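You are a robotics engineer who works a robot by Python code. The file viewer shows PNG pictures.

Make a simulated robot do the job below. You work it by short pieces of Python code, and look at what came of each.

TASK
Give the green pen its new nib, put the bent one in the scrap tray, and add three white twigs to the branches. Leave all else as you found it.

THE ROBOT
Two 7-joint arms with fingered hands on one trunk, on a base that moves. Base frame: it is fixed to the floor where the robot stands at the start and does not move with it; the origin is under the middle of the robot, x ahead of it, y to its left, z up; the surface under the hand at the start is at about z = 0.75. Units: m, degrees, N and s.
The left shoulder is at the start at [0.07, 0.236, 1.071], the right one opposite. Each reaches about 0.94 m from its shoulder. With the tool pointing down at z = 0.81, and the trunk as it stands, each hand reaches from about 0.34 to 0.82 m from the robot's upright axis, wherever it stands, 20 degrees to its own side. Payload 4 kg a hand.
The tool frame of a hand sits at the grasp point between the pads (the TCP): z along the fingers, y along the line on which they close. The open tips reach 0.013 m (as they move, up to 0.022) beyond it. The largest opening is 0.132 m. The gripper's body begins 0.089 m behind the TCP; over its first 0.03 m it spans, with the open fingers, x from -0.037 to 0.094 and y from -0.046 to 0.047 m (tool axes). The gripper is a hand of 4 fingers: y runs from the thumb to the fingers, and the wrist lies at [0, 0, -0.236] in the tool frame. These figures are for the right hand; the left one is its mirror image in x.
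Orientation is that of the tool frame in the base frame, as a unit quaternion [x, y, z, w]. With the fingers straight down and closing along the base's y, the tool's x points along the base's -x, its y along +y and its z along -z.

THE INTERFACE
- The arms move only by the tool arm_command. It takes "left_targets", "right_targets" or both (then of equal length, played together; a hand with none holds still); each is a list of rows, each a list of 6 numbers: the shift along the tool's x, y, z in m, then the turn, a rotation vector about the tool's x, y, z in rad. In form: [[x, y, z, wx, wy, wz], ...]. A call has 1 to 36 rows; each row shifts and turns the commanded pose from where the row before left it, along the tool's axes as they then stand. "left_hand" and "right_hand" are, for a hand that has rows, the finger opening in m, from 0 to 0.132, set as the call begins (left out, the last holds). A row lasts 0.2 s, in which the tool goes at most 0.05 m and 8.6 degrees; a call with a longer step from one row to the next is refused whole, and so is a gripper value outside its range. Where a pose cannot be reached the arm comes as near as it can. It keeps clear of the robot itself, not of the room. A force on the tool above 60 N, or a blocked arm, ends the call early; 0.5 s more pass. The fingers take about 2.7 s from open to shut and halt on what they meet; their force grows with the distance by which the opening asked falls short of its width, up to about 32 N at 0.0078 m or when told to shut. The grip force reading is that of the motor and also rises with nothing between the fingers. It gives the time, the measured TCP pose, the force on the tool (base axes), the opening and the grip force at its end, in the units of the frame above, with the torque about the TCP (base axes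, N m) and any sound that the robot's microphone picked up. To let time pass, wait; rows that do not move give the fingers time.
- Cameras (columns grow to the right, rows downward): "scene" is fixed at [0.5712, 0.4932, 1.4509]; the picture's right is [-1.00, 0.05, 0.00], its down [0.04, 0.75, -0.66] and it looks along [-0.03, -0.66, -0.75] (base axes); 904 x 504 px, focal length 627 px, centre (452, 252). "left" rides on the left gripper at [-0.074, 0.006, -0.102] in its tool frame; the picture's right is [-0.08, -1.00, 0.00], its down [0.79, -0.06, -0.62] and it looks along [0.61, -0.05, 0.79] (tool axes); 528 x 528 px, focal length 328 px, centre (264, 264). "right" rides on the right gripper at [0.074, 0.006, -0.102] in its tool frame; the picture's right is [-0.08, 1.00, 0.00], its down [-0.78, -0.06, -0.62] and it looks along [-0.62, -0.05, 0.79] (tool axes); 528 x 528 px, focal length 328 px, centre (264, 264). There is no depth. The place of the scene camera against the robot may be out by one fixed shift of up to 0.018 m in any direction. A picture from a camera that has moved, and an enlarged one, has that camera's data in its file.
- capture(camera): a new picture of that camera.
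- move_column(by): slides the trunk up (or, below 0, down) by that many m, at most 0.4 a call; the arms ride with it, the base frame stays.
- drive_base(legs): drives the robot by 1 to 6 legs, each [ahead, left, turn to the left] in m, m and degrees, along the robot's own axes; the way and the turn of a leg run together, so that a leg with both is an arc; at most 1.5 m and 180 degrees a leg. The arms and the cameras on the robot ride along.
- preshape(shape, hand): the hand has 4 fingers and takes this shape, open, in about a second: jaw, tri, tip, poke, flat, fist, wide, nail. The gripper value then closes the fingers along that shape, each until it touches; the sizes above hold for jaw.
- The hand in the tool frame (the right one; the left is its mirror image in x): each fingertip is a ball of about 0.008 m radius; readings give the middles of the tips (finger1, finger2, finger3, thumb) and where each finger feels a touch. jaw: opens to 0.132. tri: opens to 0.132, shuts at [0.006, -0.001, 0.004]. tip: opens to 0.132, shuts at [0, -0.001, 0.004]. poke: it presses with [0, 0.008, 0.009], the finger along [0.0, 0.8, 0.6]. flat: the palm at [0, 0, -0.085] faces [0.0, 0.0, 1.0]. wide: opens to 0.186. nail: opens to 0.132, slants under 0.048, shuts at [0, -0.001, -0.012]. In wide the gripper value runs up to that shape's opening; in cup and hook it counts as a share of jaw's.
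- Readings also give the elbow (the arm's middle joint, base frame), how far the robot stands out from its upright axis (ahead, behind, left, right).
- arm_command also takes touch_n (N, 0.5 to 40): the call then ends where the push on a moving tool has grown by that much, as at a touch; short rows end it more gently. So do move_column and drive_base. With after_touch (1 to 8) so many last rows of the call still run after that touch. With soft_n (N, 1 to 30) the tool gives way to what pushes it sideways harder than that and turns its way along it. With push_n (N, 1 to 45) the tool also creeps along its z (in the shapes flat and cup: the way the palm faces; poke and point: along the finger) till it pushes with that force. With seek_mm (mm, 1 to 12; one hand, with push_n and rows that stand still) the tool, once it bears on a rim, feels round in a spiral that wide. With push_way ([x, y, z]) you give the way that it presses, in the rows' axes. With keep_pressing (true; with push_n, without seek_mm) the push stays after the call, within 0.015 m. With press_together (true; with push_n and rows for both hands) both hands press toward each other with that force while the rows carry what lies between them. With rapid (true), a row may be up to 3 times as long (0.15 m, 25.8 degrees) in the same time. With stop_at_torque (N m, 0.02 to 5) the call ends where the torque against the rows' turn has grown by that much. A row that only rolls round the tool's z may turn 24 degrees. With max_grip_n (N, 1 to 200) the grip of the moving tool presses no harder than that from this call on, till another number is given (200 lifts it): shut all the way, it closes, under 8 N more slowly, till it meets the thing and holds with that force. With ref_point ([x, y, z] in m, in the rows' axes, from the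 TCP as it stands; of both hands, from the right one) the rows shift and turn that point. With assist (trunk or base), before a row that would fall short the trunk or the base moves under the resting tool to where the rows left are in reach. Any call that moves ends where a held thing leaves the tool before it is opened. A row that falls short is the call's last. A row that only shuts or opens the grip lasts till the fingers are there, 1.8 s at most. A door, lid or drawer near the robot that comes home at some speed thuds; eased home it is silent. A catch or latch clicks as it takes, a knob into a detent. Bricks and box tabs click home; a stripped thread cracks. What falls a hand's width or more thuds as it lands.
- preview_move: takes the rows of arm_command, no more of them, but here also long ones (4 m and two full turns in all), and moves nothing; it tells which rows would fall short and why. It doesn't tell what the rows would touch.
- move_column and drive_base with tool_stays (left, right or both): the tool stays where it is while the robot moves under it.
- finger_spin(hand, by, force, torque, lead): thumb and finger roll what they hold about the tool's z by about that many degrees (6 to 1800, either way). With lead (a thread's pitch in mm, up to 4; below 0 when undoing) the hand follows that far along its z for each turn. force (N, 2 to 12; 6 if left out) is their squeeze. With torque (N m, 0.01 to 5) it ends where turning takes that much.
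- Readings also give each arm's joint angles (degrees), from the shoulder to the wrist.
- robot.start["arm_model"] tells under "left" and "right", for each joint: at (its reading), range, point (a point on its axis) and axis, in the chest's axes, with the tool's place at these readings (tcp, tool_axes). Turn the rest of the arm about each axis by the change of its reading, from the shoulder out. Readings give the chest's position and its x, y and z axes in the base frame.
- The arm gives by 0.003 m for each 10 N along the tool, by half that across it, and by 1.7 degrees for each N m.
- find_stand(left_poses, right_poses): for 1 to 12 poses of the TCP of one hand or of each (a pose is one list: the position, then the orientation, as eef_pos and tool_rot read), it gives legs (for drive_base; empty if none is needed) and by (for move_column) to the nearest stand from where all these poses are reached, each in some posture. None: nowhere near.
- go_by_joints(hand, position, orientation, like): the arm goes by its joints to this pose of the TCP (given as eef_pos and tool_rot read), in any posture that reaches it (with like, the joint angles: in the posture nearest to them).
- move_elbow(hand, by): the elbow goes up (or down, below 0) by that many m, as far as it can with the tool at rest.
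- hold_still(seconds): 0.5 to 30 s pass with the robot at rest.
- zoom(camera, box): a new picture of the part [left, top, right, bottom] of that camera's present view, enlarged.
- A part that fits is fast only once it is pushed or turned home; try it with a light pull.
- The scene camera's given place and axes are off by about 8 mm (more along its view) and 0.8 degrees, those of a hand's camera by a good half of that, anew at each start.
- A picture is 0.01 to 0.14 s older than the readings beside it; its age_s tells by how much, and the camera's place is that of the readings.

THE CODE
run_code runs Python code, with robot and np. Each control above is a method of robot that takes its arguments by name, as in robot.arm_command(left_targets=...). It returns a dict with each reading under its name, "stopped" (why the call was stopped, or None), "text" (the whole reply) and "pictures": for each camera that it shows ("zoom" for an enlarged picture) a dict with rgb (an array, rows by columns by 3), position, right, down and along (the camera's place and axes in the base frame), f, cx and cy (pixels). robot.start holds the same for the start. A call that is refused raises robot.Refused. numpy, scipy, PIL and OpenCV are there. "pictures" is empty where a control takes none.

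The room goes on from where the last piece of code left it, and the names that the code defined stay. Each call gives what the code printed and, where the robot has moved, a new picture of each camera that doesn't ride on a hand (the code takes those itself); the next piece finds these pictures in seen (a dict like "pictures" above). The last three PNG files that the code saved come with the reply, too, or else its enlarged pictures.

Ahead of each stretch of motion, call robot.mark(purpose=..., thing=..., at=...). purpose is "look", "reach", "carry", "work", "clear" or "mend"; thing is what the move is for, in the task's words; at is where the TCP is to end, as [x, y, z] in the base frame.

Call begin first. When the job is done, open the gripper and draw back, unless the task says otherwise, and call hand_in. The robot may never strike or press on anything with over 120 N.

Request:
begin()

```text
The code runs in /workdir/runs/start0.
time_s: 0.0
left_eef_pos: [0.6035, 0.0633, 0.9733]
left_tool_rot: [-0.001, 1.0, 0.001, -0.001]
left_wrist_force: [-0.1, -0.4, -0.6]
left_torque: [-0.02, -0.02, 0.01]
left_finger_gap: 0.1321
left_finger_force: 0.1
left_shape: jaw
left_fingertips: [[-0.0229, 0.0747, 0.0046], [0.0001, 0.0733, 0.0047], [0.0218, 0.0739, 0.0048], [-0.0003, -0.076, 0.0049]]
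left_joint angles: [138.6, -0.4, -140.8, 76.1, -52.2, 58.4, -106.0]
left_elbow: [0.3198, 0.2127, 1.3158]
right_eef_pos: [0.5039, -0.364, 0.938]
right_tool_rot: [-0.001, 1.0, 0.001, -0.001]
right_wrist_force: [0.0, 1.3, 1.0]
right_torque: [0.02, 0.02, 0.01]
right_finger_gap: 0.132
right_finger_force: 0.1
right_shape: jaw
right_fingertips: [[0.0236, 0.0739, 0.0048], [-0.0001, 0.0747, 0.005], [-0.0233, 0.0735, 0.0056], [0.0002, -0.0746, 0.0042]]
right_joint angles: [-25.3, 141.2, 23.9, 104.6, -64.2, 39.8, 46.7]
right_elbow: [0.2147, -0.4453, 1.3107]
trunk travel left (down, up): [-0.55, 0.39]
robot x, y, heading: [0.0025, -0.0006, -0.1]
stands out: [0.704, 0.288, 0.303, 0.528]
chest position: [0.0036, -0.0015, 1.0713]
chest axes: [[1.0, 0.0, -0.0035], [0.0, 1.0, 0.0012], [0.0035, -0.0012, 1.0]]
at 0 s; pictures: scene
```

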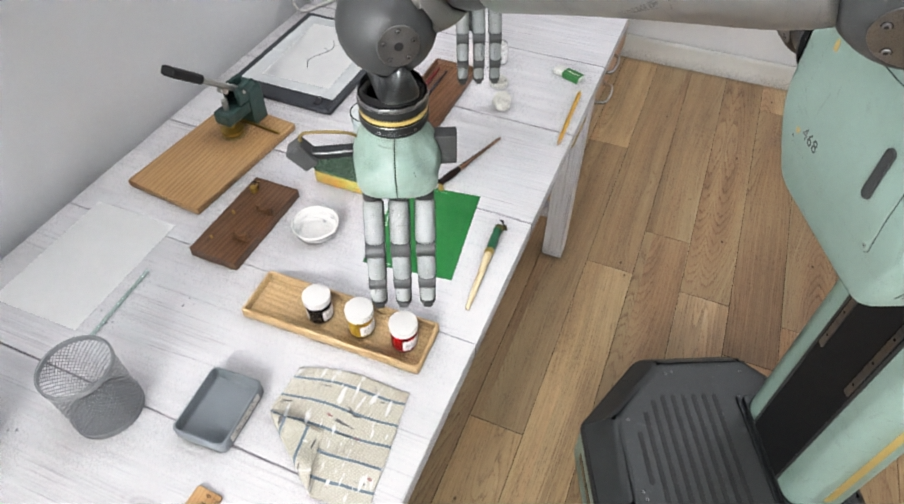

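```python
from PIL import Image
import json
print({k:(v if k not in('pictures','text') else None) for k,v in robot.start.items()})
def save(p,name,scale=1):
    im=Image.fromarray(p['rgb'])
    if scale!=1: im=im.resize((int(im.width*scale),int(im.height*scale)),Image.LANCZOS)
    im.save(name)
def meta(p): return {k:v for k,v in p.items() if k!='rgb'}
L=robot.capture(camera='left'); R=robot.capture(camera='right'); S=robot.capture(camera='scene')
print(L['text'])
for r,n in((L,'left'),(R,'right'),(S,'scene')):
    p=r['pictures'][n]; print(meta(p)); save(p,n+'0.png',2)
```

```text
{'stopped': None, 'text': None, 'time_s': 0.0, 'left_eef_pos': [0.6035, 0.0633, 0.9733], 'left_tool_rot': [-0.001, 1.0, 0.001, -0.001], 'left_wrist_force': [-0.1, -0.4, -0.6], 'left_torque': [-0.02, -0.02, 0.01], 'left_finger_gap': 0.1321, 'left_finger_force': 0.1, 'left_shape': 'jaw', 'left_fingertips': [[-0.0229, 0.0747, 0.0046], [0.0001, 0.0733, 0.0047], [0.0218, 0.0739, 0.0048], [-0.0003, -0.076, 0.0049]], 'left_joint angles': [138.6, -0.4, -140.8, 76.1, -52.2, 58.4, -106.0], 'left_elbow': [0.3198, 0.2127, 1.3158], 'right_eef_pos': [0.5039, -0.364, 0.938], 'right_tool_rot': [-0.001, 1.0, 0.001, -0.001], 'right_wrist_force': [0.0, 1.3, 1.0], 'right_torque': [0.02, 0.02, 0.01], 'right_finger_gap': 0.132, 'right_finger_force': 0.1, 'right_shape': 'jaw', 'right_fingertips': [[0.0236, 0.0739, 0.0048], [-0.0001, 0.0747, 0.005], [-0.0233, 0.0735, 0.0056], [0.0002, -0.0746, 0.0042]], 'right_joint angles': [-25.3, 141.2, 23.9, 104.6, -64.2, 39.8, 46.7], 'right_elbow': [0.2147, -0.4453, 1.3107], 'trunk travel left (down, up)': [-0.55, 0.39], 'robot x, y, heading': [0.0025, -0.0006, -0.1], 'stands out': [0.704, 0.288, 0.303, 0.528], 'chest position': [0.0036, -0.0015, 1.0713], 'chest axes': [[1.0, 0.0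, -0.0035], [0.0, 1.0, 0.0012], [0.0035, -0.0012, 1.0]], 'pictures': None, 'arm_model': {'left': {'at': [138.64, -0.44, -140.76, 76.06, -52.24, 58.36, -106.04], 'range': [[-66.0, 170.0], [-23.0, 147.0], [-147.0, 147.0], [2.0, 144.0], [-84.0, 84.0], [-115.0, 115.0], [-172.0, 172.0]], 'point': [[0.0662, 0.1636, 0.0003], [0.0662, 0.2368, 0.0002], [0.1348, 0.2361, 0.0787], [0.313, 0.2146, 0.2457], [0.5308, 0.0465, 0.1839], [0.5952, 0.0649, 0.1431], [0.5956, 0.0649, 0.0881]], 'axis': [[0.0, -1.0, 0.0012], [-0.753, 0.0008, 0.6581], [-0.658, 0.0068, -0.7529], [0.4802, 0.774, -0.4127], [-0.499, -0.146, -0.8542], [-0.2762, 0.9611, -0.0029], [-0.006, 0.0013, 1.0]], 'slides': [False, False, False, False, False, False, False], 'tcp': [0.5966, 0.0647, -0.0932], 'tool_axes': [[-1.0, 0.0001, -0.006], [0.0001, 1.0, -0.0013], [0.006, -0.0013, -1.0]]}, 'right': {'at': [-25.28, 141.18, 23.93, 104.61, -64.16, 39.77, 46.72], 'range': [[-66.0, 170.0], [-23.0, 147.0], [-147.0, 147.0], [2.0, 144.0], [-84.0, 84.0], [-115.0, 115.0], [-172.0, 172.0]], 'point': [[0.0662, -0.161, 0.0007], [0.0662, -0.2342, 0.0008], [0.1006, -0.2994, 0.0744], [0.2103, -0.4417, 0.2412], [0.458, -0.3284, 0.1688], [0.495, -0.3629, 0.1088], [0.4953, -0.363, 0.0538]], 'axis': [[0.0, -1.0, 0.0012], [-0.9057, 0.0005, 0.4239], [0.3302, -0.626, 0.7064], [-0.1245, 0.713, 0.69], [0.5556, -0.5261, 0.6439], [0.6856, 0.7279, 0.0032], [0.0061, -0.0014, -1.0]], 'slides': [False, False, False, False, False, False, False], 'tcp': [0.4964, -0.3632, -0.1276], 'tool_axes': [[-1.0, 0.0001, -0.0061], [0.0001, 1.0, -0.0014], [0.0061, -0.0014, -1.0]]}}}
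taken
{'position': array([0.6778, 0.0695, 1.0739]), 'right': array([ 0.0783, -0.9969, -0.0018]), 'down': array([-0.7837, -0.0625,  0.618 ]), 'along': array([-0.6163, -0.047 , -0.7861]), 'f': 328.3, 'cx': 264.0, 'cy': 264.0, 'age_s': 0.015}
{'position': array([ 0.428 , -0.3614,  1.0398]), 'right': array([0.0779, 0.997 , 0.0013]), 'down': array([ 0.7846, -0.0621,  0.617 ]), 'along': array([ 0.6151, -0.0471, -0.787 ]), 'f': 328.3, 'cx': 264.0, 'cy': 264.0, 'age_s': 0.047}
{'position': array([0.5712, 0.4932, 1.4509]), 'right': array([-0.9988,  0.0483,  0.    ]), 'down': array([ 0.0363,  0.7513, -0.6589]), 'along': array([-0.0318, -0.6582, -0.7522]), 'f': 627.2, 'cx': 452.0, 'cy': 252.0, 'age_s': 0.094}
at 0 s; pictures: left0.png, right0.png, scene0.png
```

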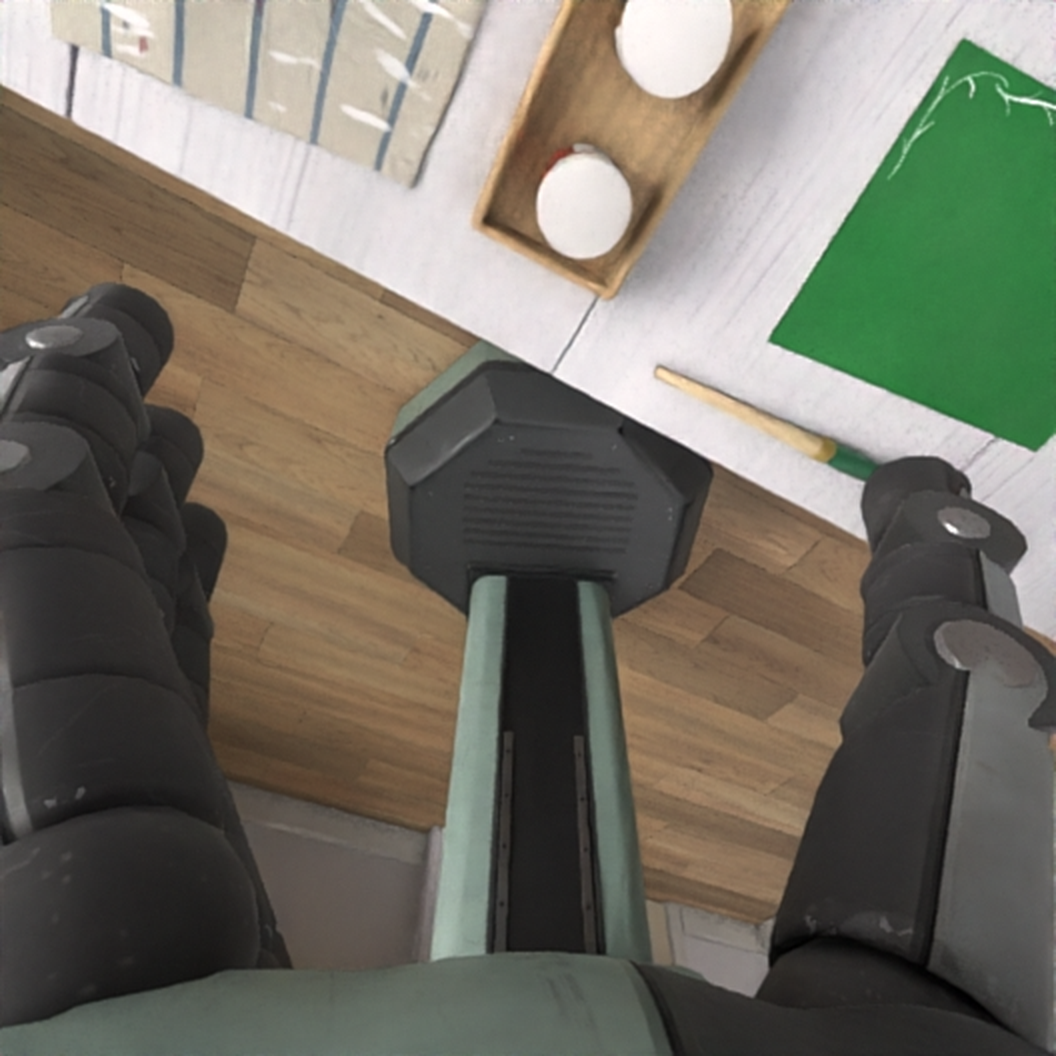

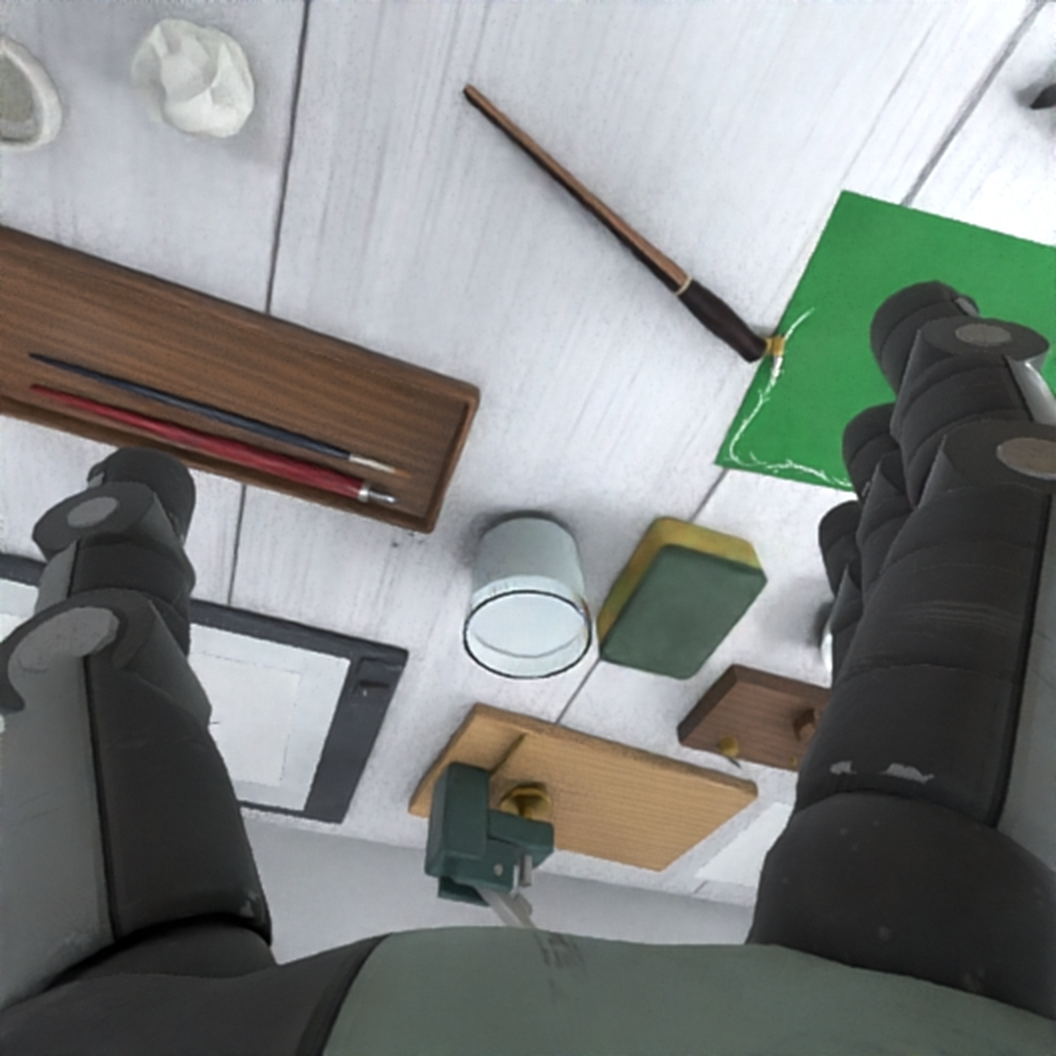

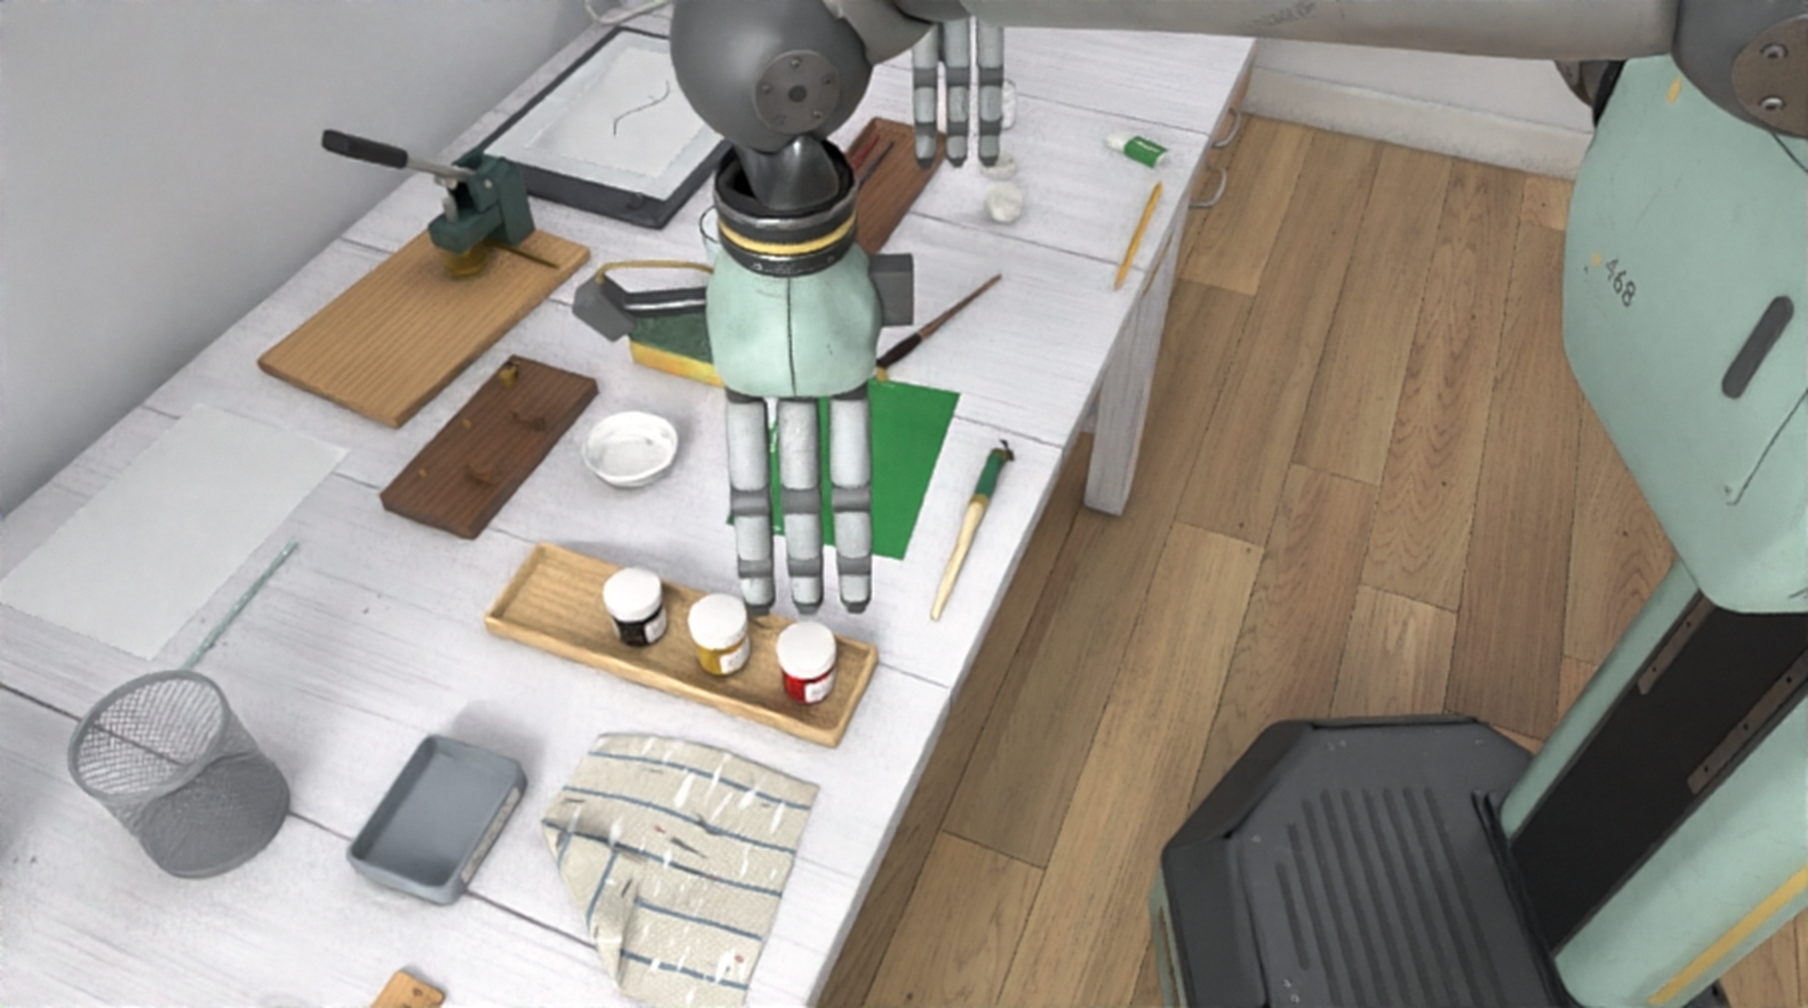

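```python
def zoom(cam,box,name=None,scale=1):
    r=robot.zoom(camera=cam,box=list(box)); p=r['pictures']['zoom']
    if name: save(p,name,scale)
    return p
z1=zoom('scene',[455,205,535,315],'z1.png'); print(z1['rgb'].shape,meta(z1))
z2=zoom('scene',[180,165,310,275],'z2.png'); print(z2['rgb'].shape,meta(z2))
z3=zoom('scene',[160,355,290,465],'z3.png')
```

```text
(504, 904, 3) {'position': array([0.5712, 0.4932, 1.4509]), 'right': array([-0.9988,  0.0483,  0.    ]), 'down': array([ 0.0363,  0.7513, -0.6589]), 'along': array([-0.0318, -0.6582, -0.7522]), 'f': 2873.7, 'cx': 255.0, 'cy': 215.3, 'age_s': 0.094}
(504, 904, 3) {'position': array([0.5712, 0.4932, 1.4509]), 'right': array([-0.9988,  0.0483,  0.    ]), 'down': array([ 0.0363,  0.7513, -0.6589]), 'along': array([-0.0318, -0.6582, -0.7522]), 'f': 2873.7, 'cx': 1400.4, 'cy': 398.6, 'age_s': 0.094}
at 0 s; pictures: z1.png, z2.png, z3.png
```

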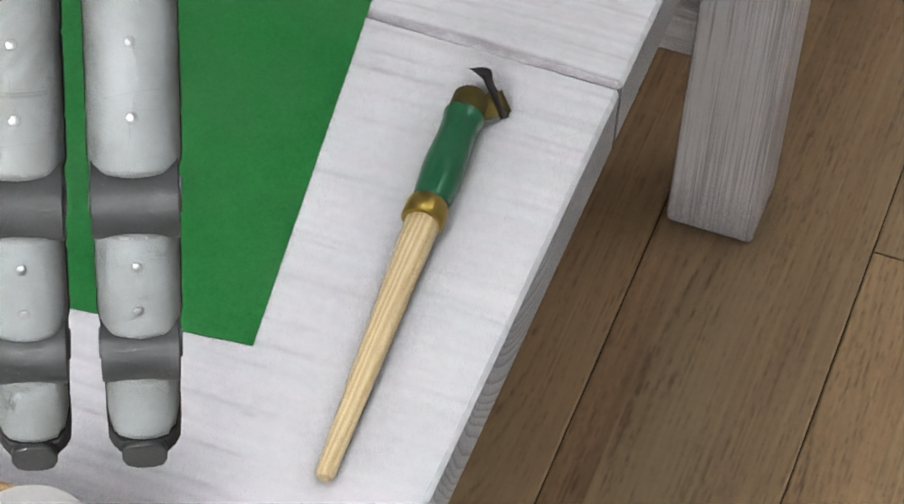

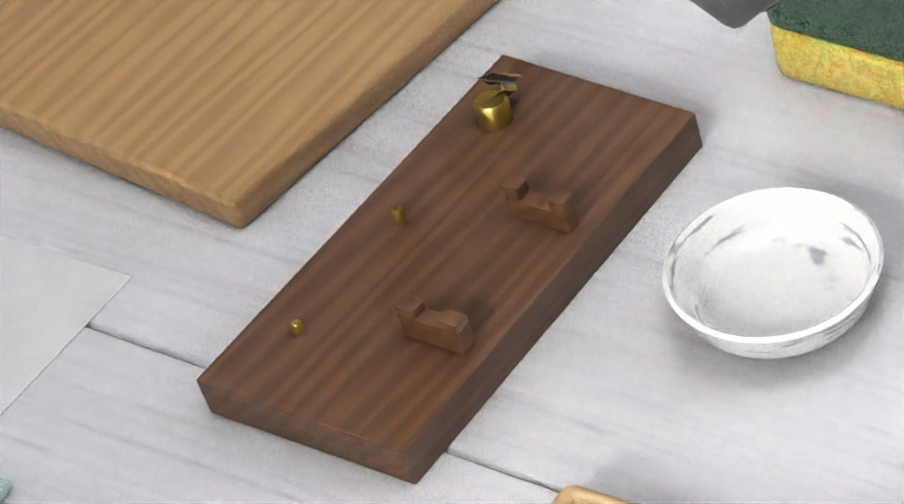

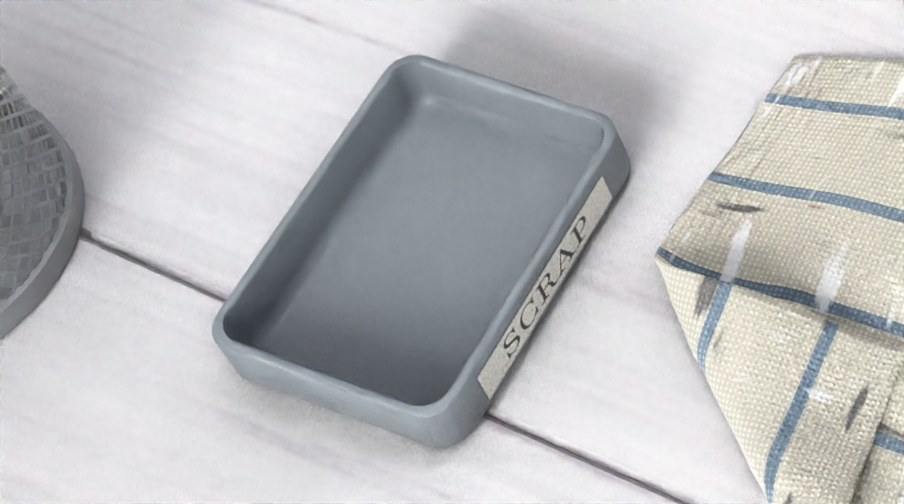

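```python
z1=zoom('scene',[480,212,525,240],'z1.png',1.5); print(z1['rgb'].shape,meta(z1))
z2=zoom('scene',[232,172,277,200],'z2.png',1.5); print(z2['rgb'].shape,meta(z2))
z3=zoom('right',[330,130,430,230],'z3.png',2); print(z3['rgb'].shape,meta(z3))
```

```text
(504, 904, 3) {'position': array([0.5712, 0.4932, 1.4509]), 'right': array([-0.9988,  0.0483,  0.    ]), 'down': array([ 0.0363,  0.7513, -0.6589]), 'along': array([-0.0318, -0.6582, -0.7522]), 'f': 10035.2, 'cx': -356.0, 'cy': 668.0, 'age_s': 0.094}
(504, 904, 3) {'position': array([0.5712, 0.4932, 1.4509]), 'right': array([-0.9988,  0.0483,  0.    ]), 'down': array([ 0.0363,  0.7513, -0.6589]), 'along': array([-0.0318, -0.6582, -0.7522]), 'f': 10035.2, 'cx': 3612.0, 'cy': 1308.0, 'age_s': 0.094}
(528, 528, 3) {'position': array([ 0.428 , -0.3614,  1.0398]), 'right': array([0.0779, 0.997 , 0.0013]), 'down': array([ 0.7846, -0.0621,  0.617 ]), 'along': array([ 0.6151, -0.0471, -0.787 ]), 'f': 1733.3, 'cx': -348.5, 'cy': 707.5, 'age_s': 0.047}
at 0 s; pictures: z1.png, z2.png, z3.png
```

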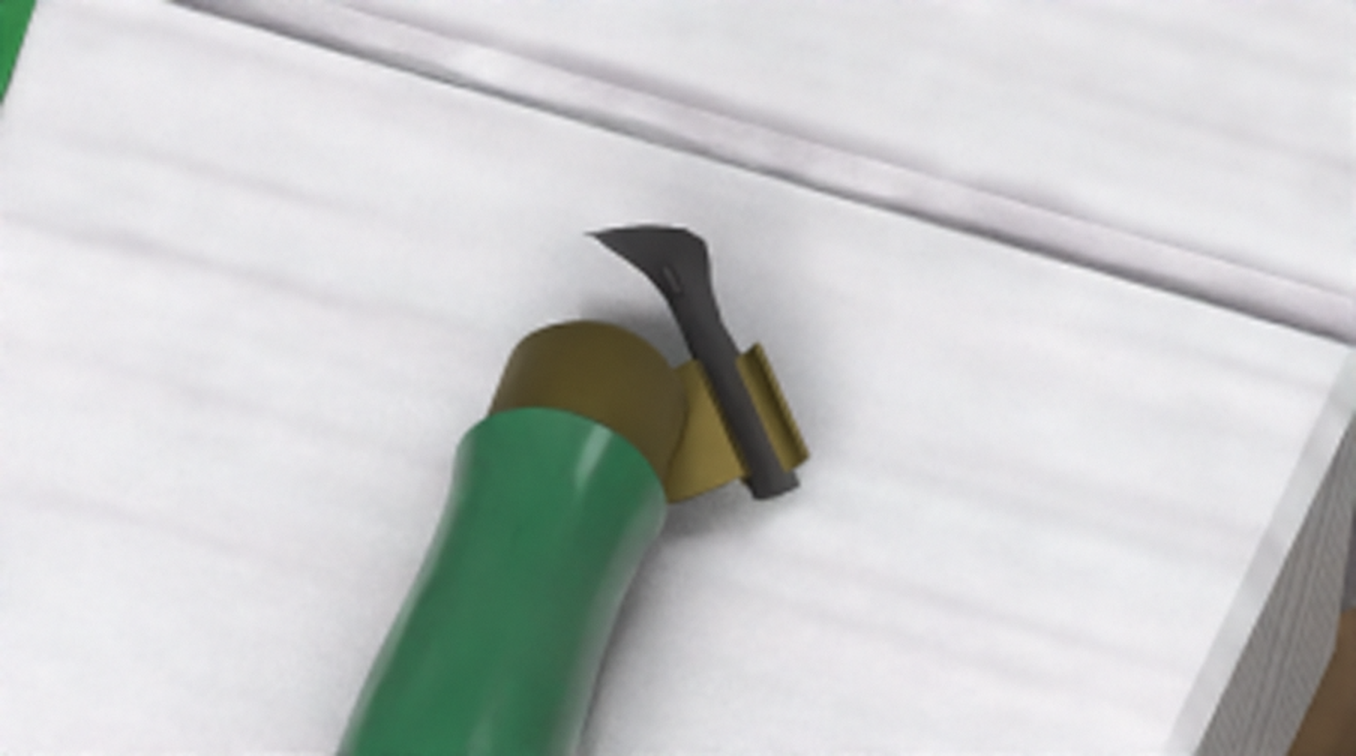

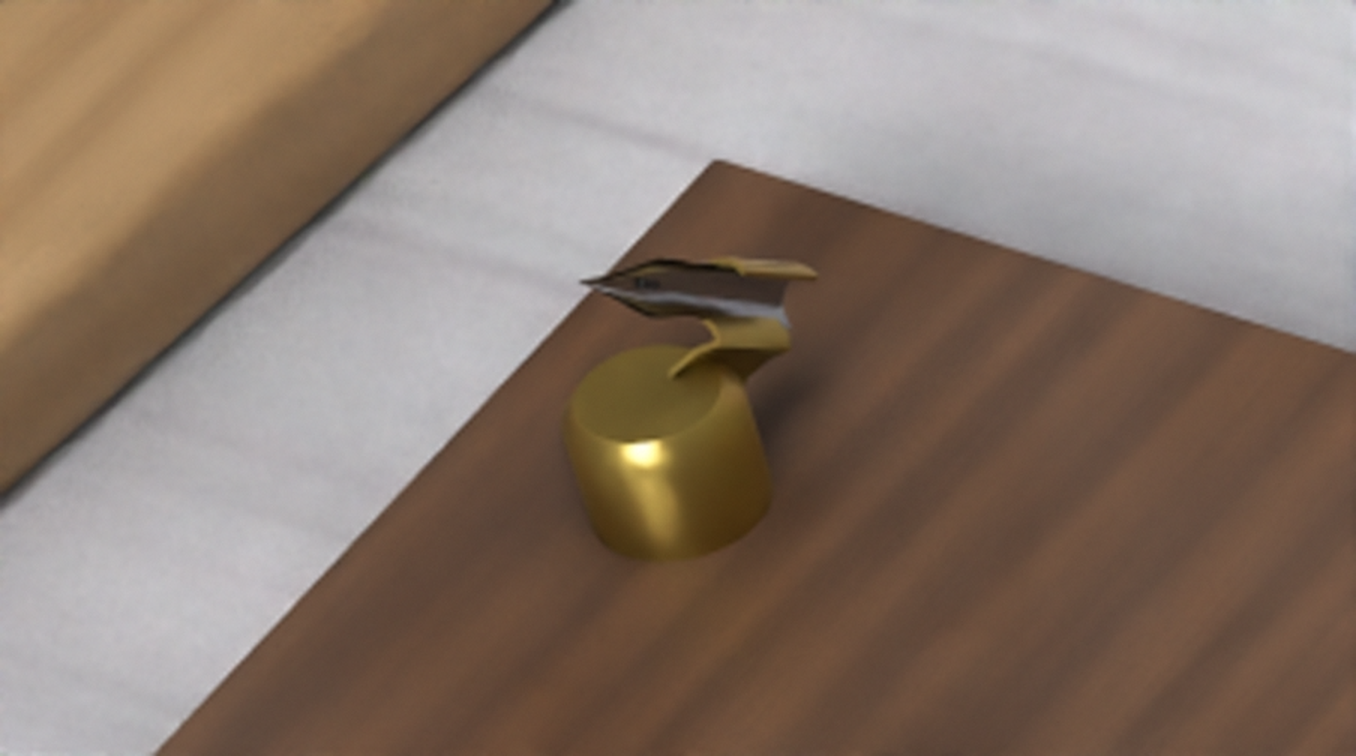

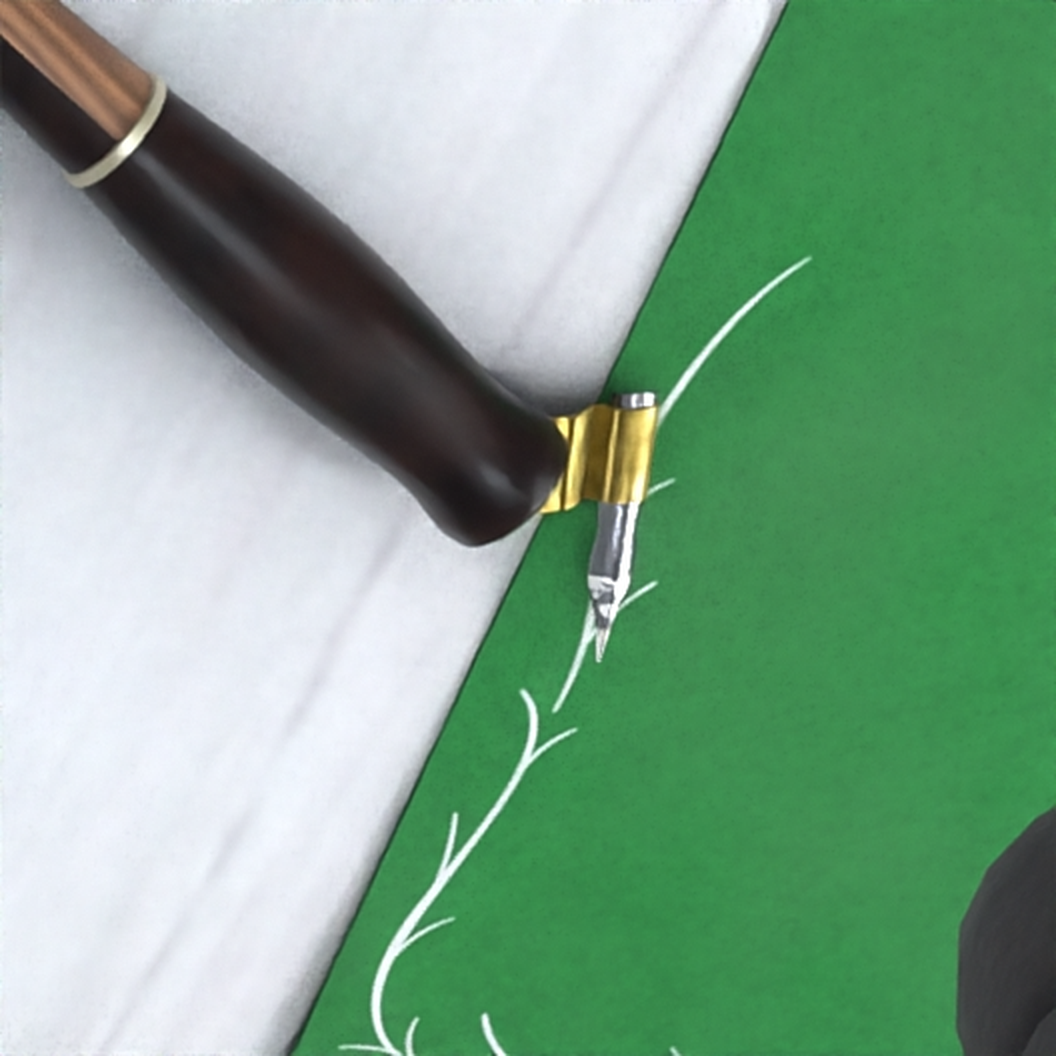

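```python
z1=zoom('scene',[280,195,350,255],'z1.png',1.5)
z2=zoom('scene',[440,20,600,130],'z2.png',1.5)
z3=zoom('left',[400,0,528,128],'z3.png',2)
```

```text
at 0 s; pictures: z1.png, z2.png, z3.png
```

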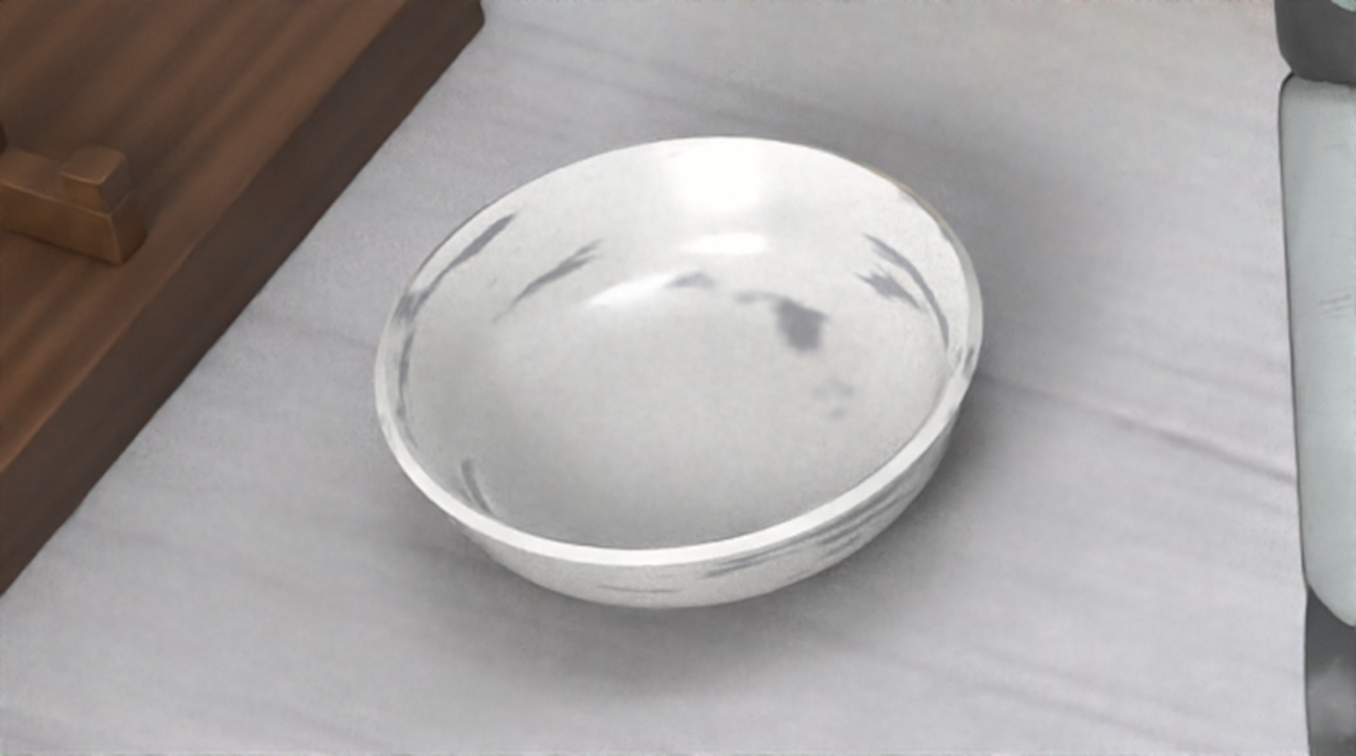

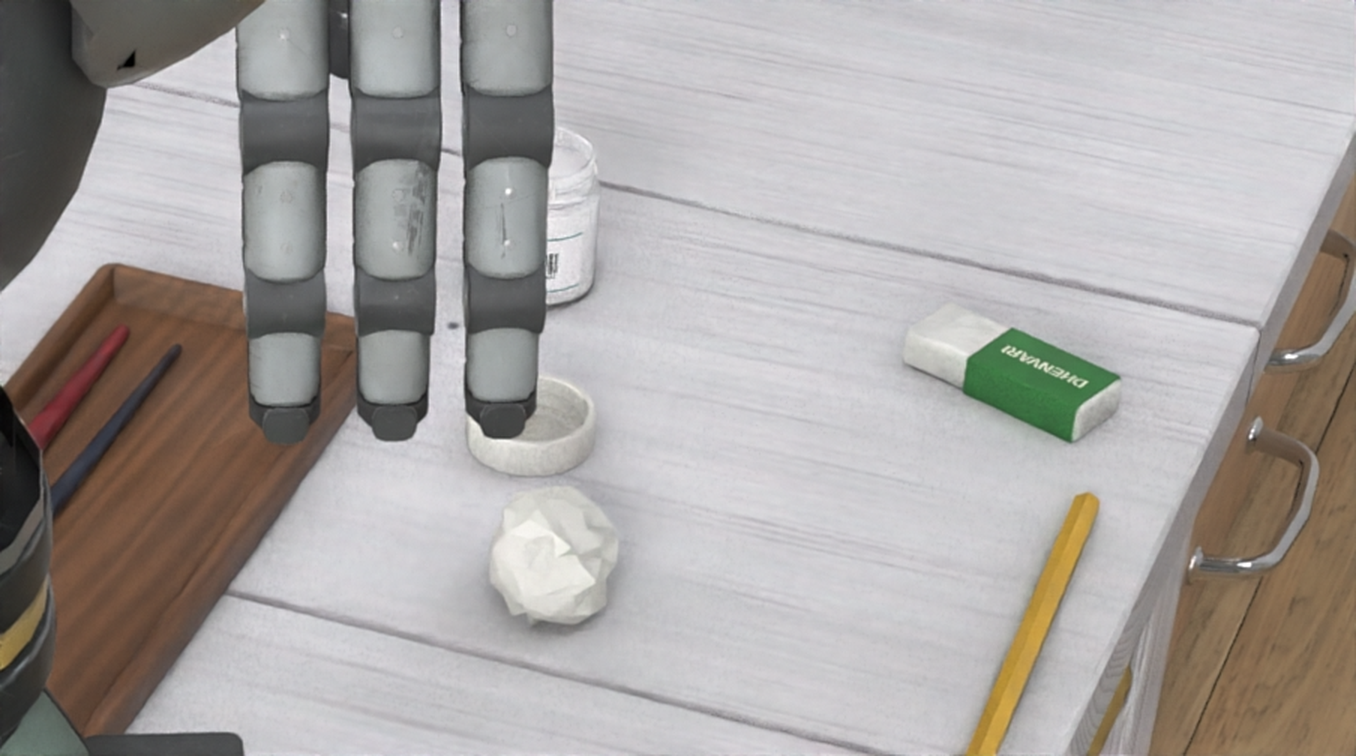

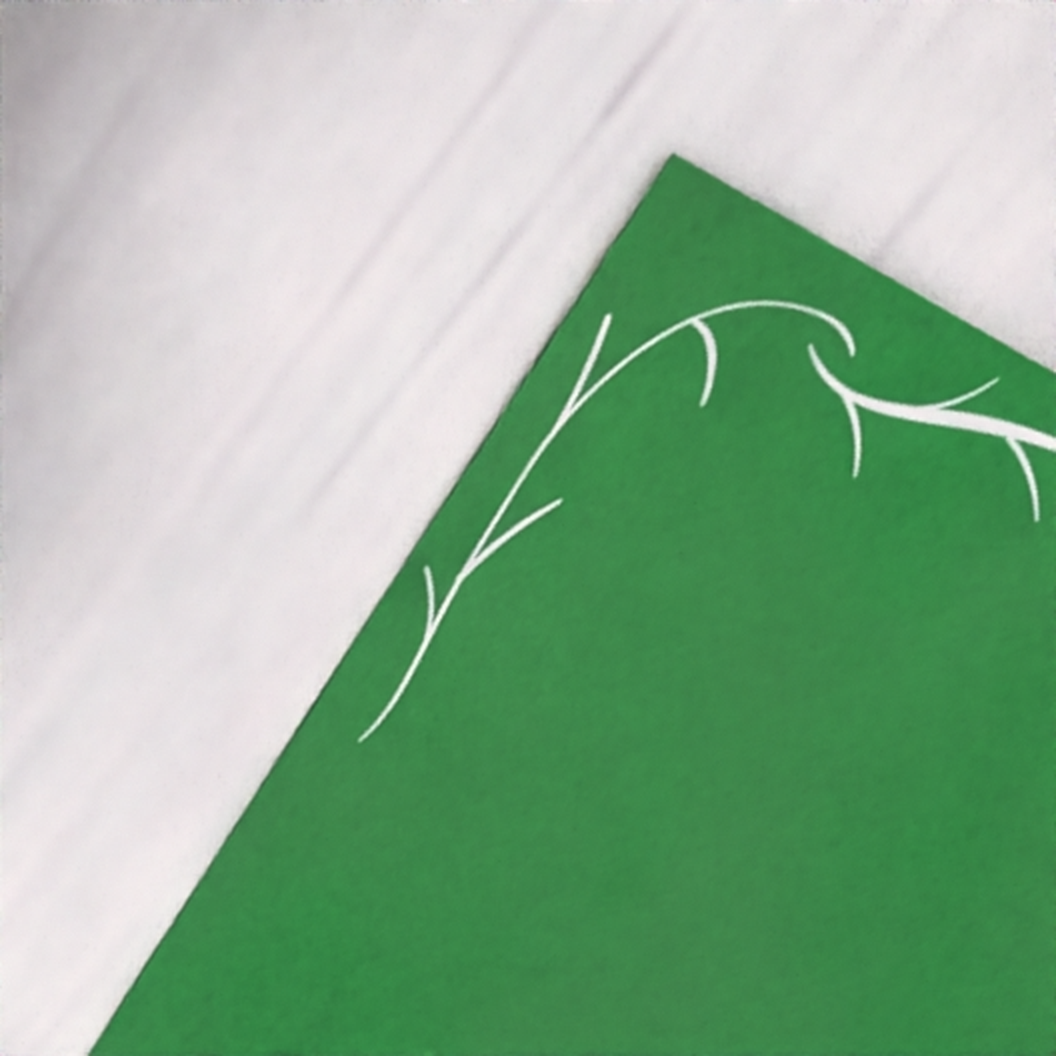

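```python
z1=zoom('scene',[235,265,445,380],'z1.png',1.5)
z2=zoom('right',[0,0,140,140],'z2.png',2)
z3=zoom('right',[320,300,430,410],'z3.png',2)
```

```text
at 0 s; pictures: z1.png, z2.png, z3.png
```

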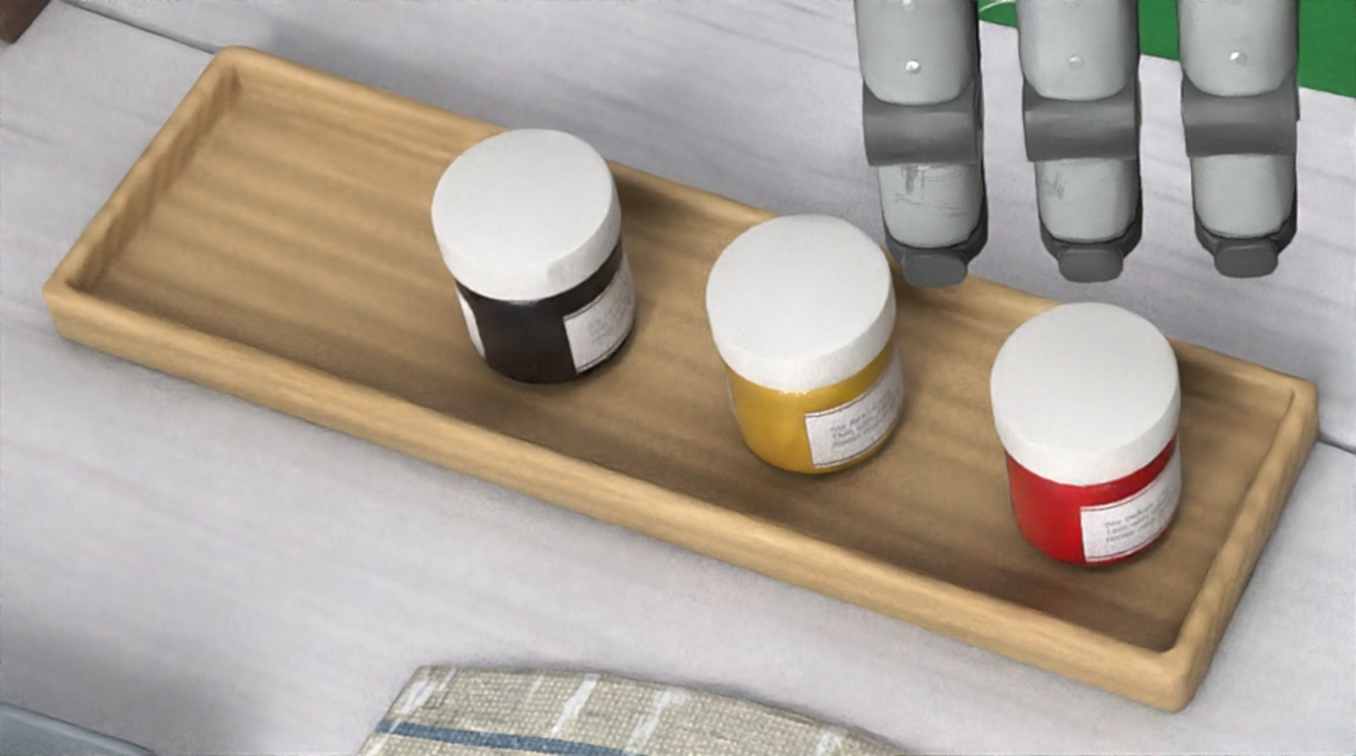

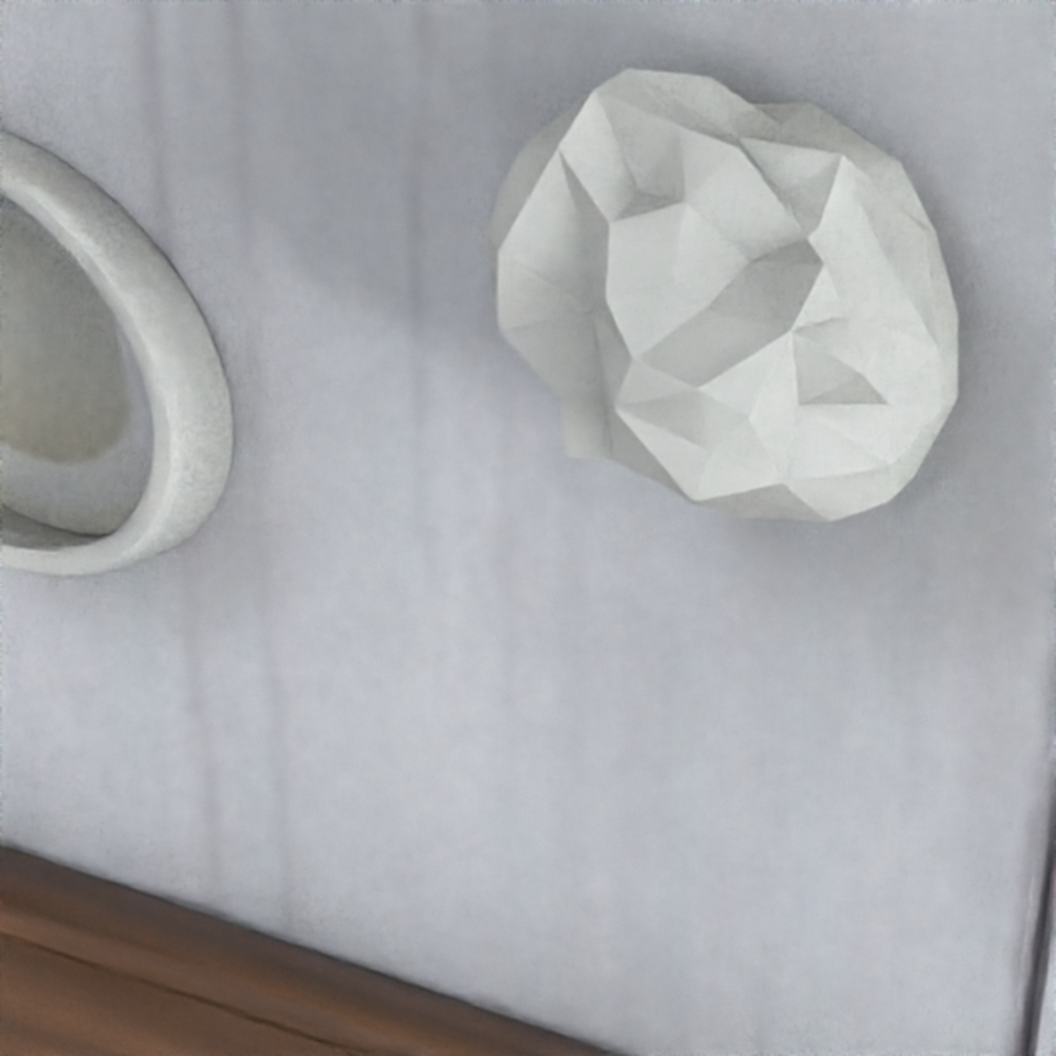

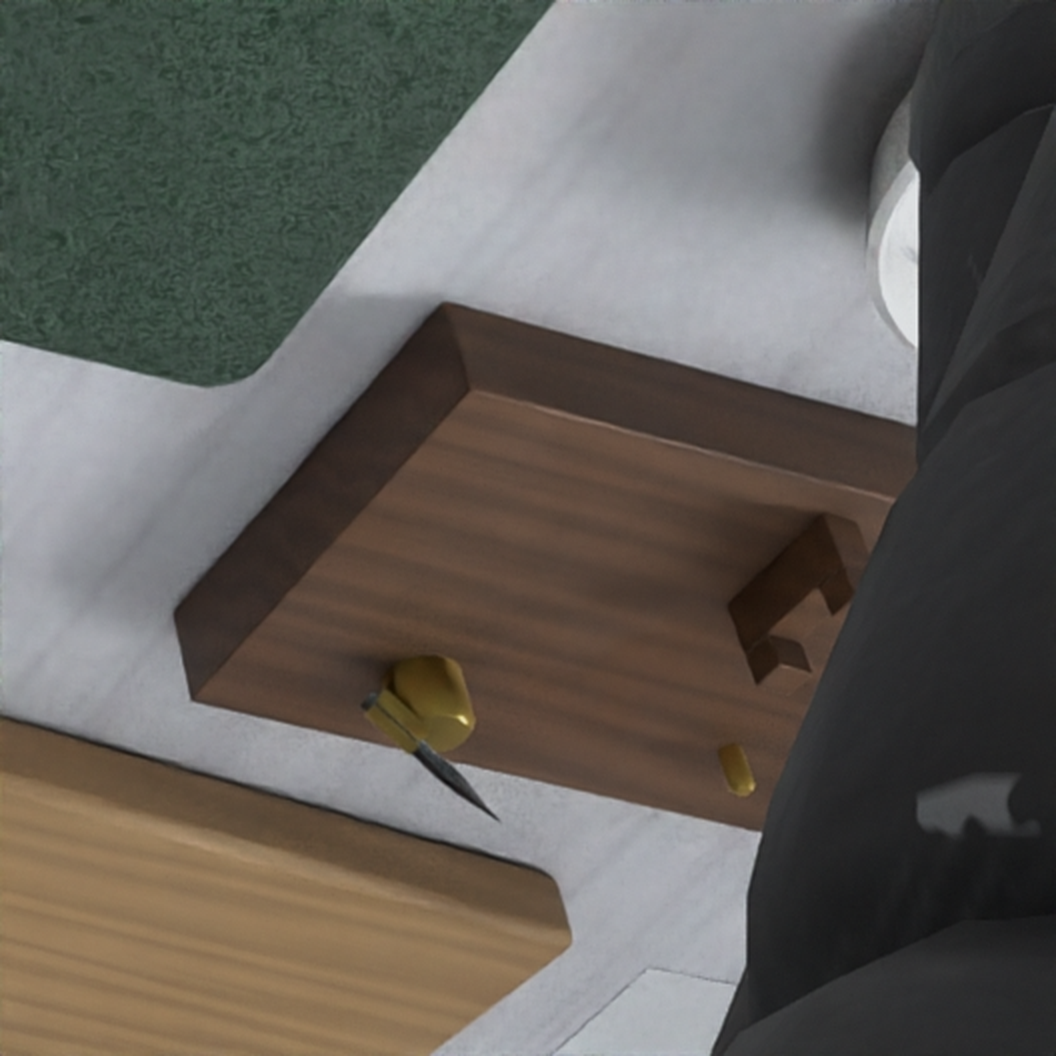

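```python
from scipy.spatial.transform import Rotation as Rot
np.set_printoptions(precision=4,suppress=True,linewidth=150)
def ray(p,u,v):
    d=np.array(p['along'])+np.array(p['right'])*(u-p['cx'])/p['f']+np.array(p['down'])*(v-p['cy'])/p['f']
    return np.array(p['position']),d/np.linalg.norm(d)
def onz(p,u,v,z):
    o,d=ray(p,u,v); return o+d*(z-o[2])/d[2]
def proj(p,X):
    d=np.array(X)-p['position']; w=d@p['along']
    return np.array([p['cx']+p['f']*(d@p['right'])/w,p['cy']+p['f']*(d@p['down'])/w])
def tri(*obs):
    A=np.zeros((3,3));b=np.zeros(3);rs=[]
    for p,u,v in obs:
        o,d=ray(p,u,v);M=np.eye(3)-np.outer(d,d);A+=M;b+=M@o;rs.append((o,M))
    X=np.linalg.solve(A,b);return X,[round(float(np.linalg.norm(M@(X-o))),4) for o,M in rs]
S0=S['pictures']['scene'];L0=L['pictures']['left'];R0=R['pictures']['right']
# card corners
print('card near-left',tri((S0,903/2,558/2),(L0,771/2,342/2)))
print('card near-right',tri((S0,959/2,393/2),(L0,1035/2,449/2),(R0,842/2,190/2)))
print('card far-left',tri((S0,727/2,523/2),(L0,963/2,39/2)))
print('pen tail',tri((S0,935/2,617/2),(L0,657/2,371/2)))
print('brown tail',tri((S0,999/2,277/2),(R0,466/2,89/2)))
for n,(u,v),z in [('pen tail',(935,617),.755),('pen cap',(1000,452),.757),('newnib',(508,378),.77),('peg2',(467,425),.768),('peg3',(422,472),.768),('scrap',(440,815),.755),('jar',(995,120),.75),('lid',(998,168),.75),('dish',(630,450),.76),('edge1',(950,685),.75),('edge2',(1060,448),.75),('edge3',(1208,133),.75),('edge0',(815,1000),.75)]:
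    print(n,onz(S0,u/2,v/2,z))
print(onz(R0,716/2,463/2,.75), onz(R0,842/2,190/2,.75))
print(onz(L0,771/2,342/2,.75),onz(L0,1035/2,449/2,.75),onz(L0,963/2,39/2,.75))
print(onz(S0,903/2,558/2,.75),onz(S0,959/2,393/2,.75),onz(S0,727/2,523/2,.75))
```

```text
card near-left (array([ 0.5474, -0.072 ,  0.7406]), [0.0045, 0.0045])
card near-right (array([ 0.4953, -0.2401,  0.7448]), [0.0044, 0.0057, 0.0022])
card far-left (array([ 0.6773, -0.1047,  0.7502]), [0.006, 0.006])
pen tail (array([ 0.5287, -0.0135,  0.7472]), [0.005, 0.005])
brown tail (array([ 0.4464, -0.3853,  0.748 ]), [0.0019, 0.0019])
pen tail [ 0.5256 -0.0121  0.755 ]
pen cap [ 0.4661 -0.1631  0.757 ]
newnib [ 0.849  -0.2501  0.77  ]
peg2 [ 0.8728 -0.2009  0.768 ]
peg3 [ 0.8972 -0.1531  0.768 ]
scrap [0.8347 0.1209 0.755 ]
jar [ 0.4243 -0.6332  0.75  ]
lid [ 0.4295 -0.5487  0.75  ]
dish [ 0.7476 -0.176   0.76  ]
edge1 [0.5189 0.0399 0.75  ]
edge2 [ 0.4183 -0.1718  0.75  ]
edge3 [ 0.2133 -0.5993  0.75  ]
edge0 [0.6082 0.2409 0.75  ]
[ 0.6194 -0.2778  0.75  ] [ 0.4932 -0.2402  0.75  ]
[ 0.5548 -0.0646  0.75  ] [ 0.5043 -0.2346  0.75  ] [ 0.6828 -0.1021  0.75  ]
[ 0.5448 -0.0688  0.75  ] [ 0.4916 -0.2367  0.75  ] [ 0.6721 -0.1079  0.75  ]
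at 0 s; pictures: none, as the robot has not moved
```

```python
zs=zoom('scene',[232,172,277,200]); zr=zoom('right',[348,358,384,394],'z1.png',2)
print(meta(zr))
zl=zoom('left',[320,160,460,300],'z2.png',2); print(meta(zl))
zr2=zoom('right',[478,20,528,70],'z3.png',2); print(meta(zr2))
print('leg',onz(S0,545,252,0),onz(S0,561,258,0))
```

```text
{'position': array([ 0.428 , -0.3614,  1.0398]), 'right': array([0.0779, 0.997 , 0.0013]), 'down': array([ 0.7846, -0.0621,  0.617 ]), 'along': array([ 0.6151, -0.0471, -0.787 ]), 'f': 4814.8, 'cx': -1232.0, 'cy': -1378.7, 'age_s': 0.047}
{'position': array([0.6778, 0.0695, 1.0739]), 'right': array([ 0.0783, -0.9969, -0.0018]), 'down': array([-0.7837, -0.0625,  0.618 ]), 'along': array([-0.6163, -0.047 , -0.7861]), 'f': 1238.1, 'cx': -211.2, 'cy': 392.2, 'age_s': 0.015}
{'position': array([ 0.428 , -0.3614,  1.0398]), 'right': array([0.0779, 0.997 , 0.0013]), 'down': array([ 0.7846, -0.0621,  0.617 ]), 'along': array([ 0.6151, -0.0471, -0.787 ]), 'f': 3466.6, 'cx': -2259.8, 'cy': 2576.6, 'age_s': 0.047}
leg [ 0.2242 -0.7626  0.    ] [ 0.179 -0.736  0.   ]
at 0 s; pictures: z1.png, z2.png, z3.png
```

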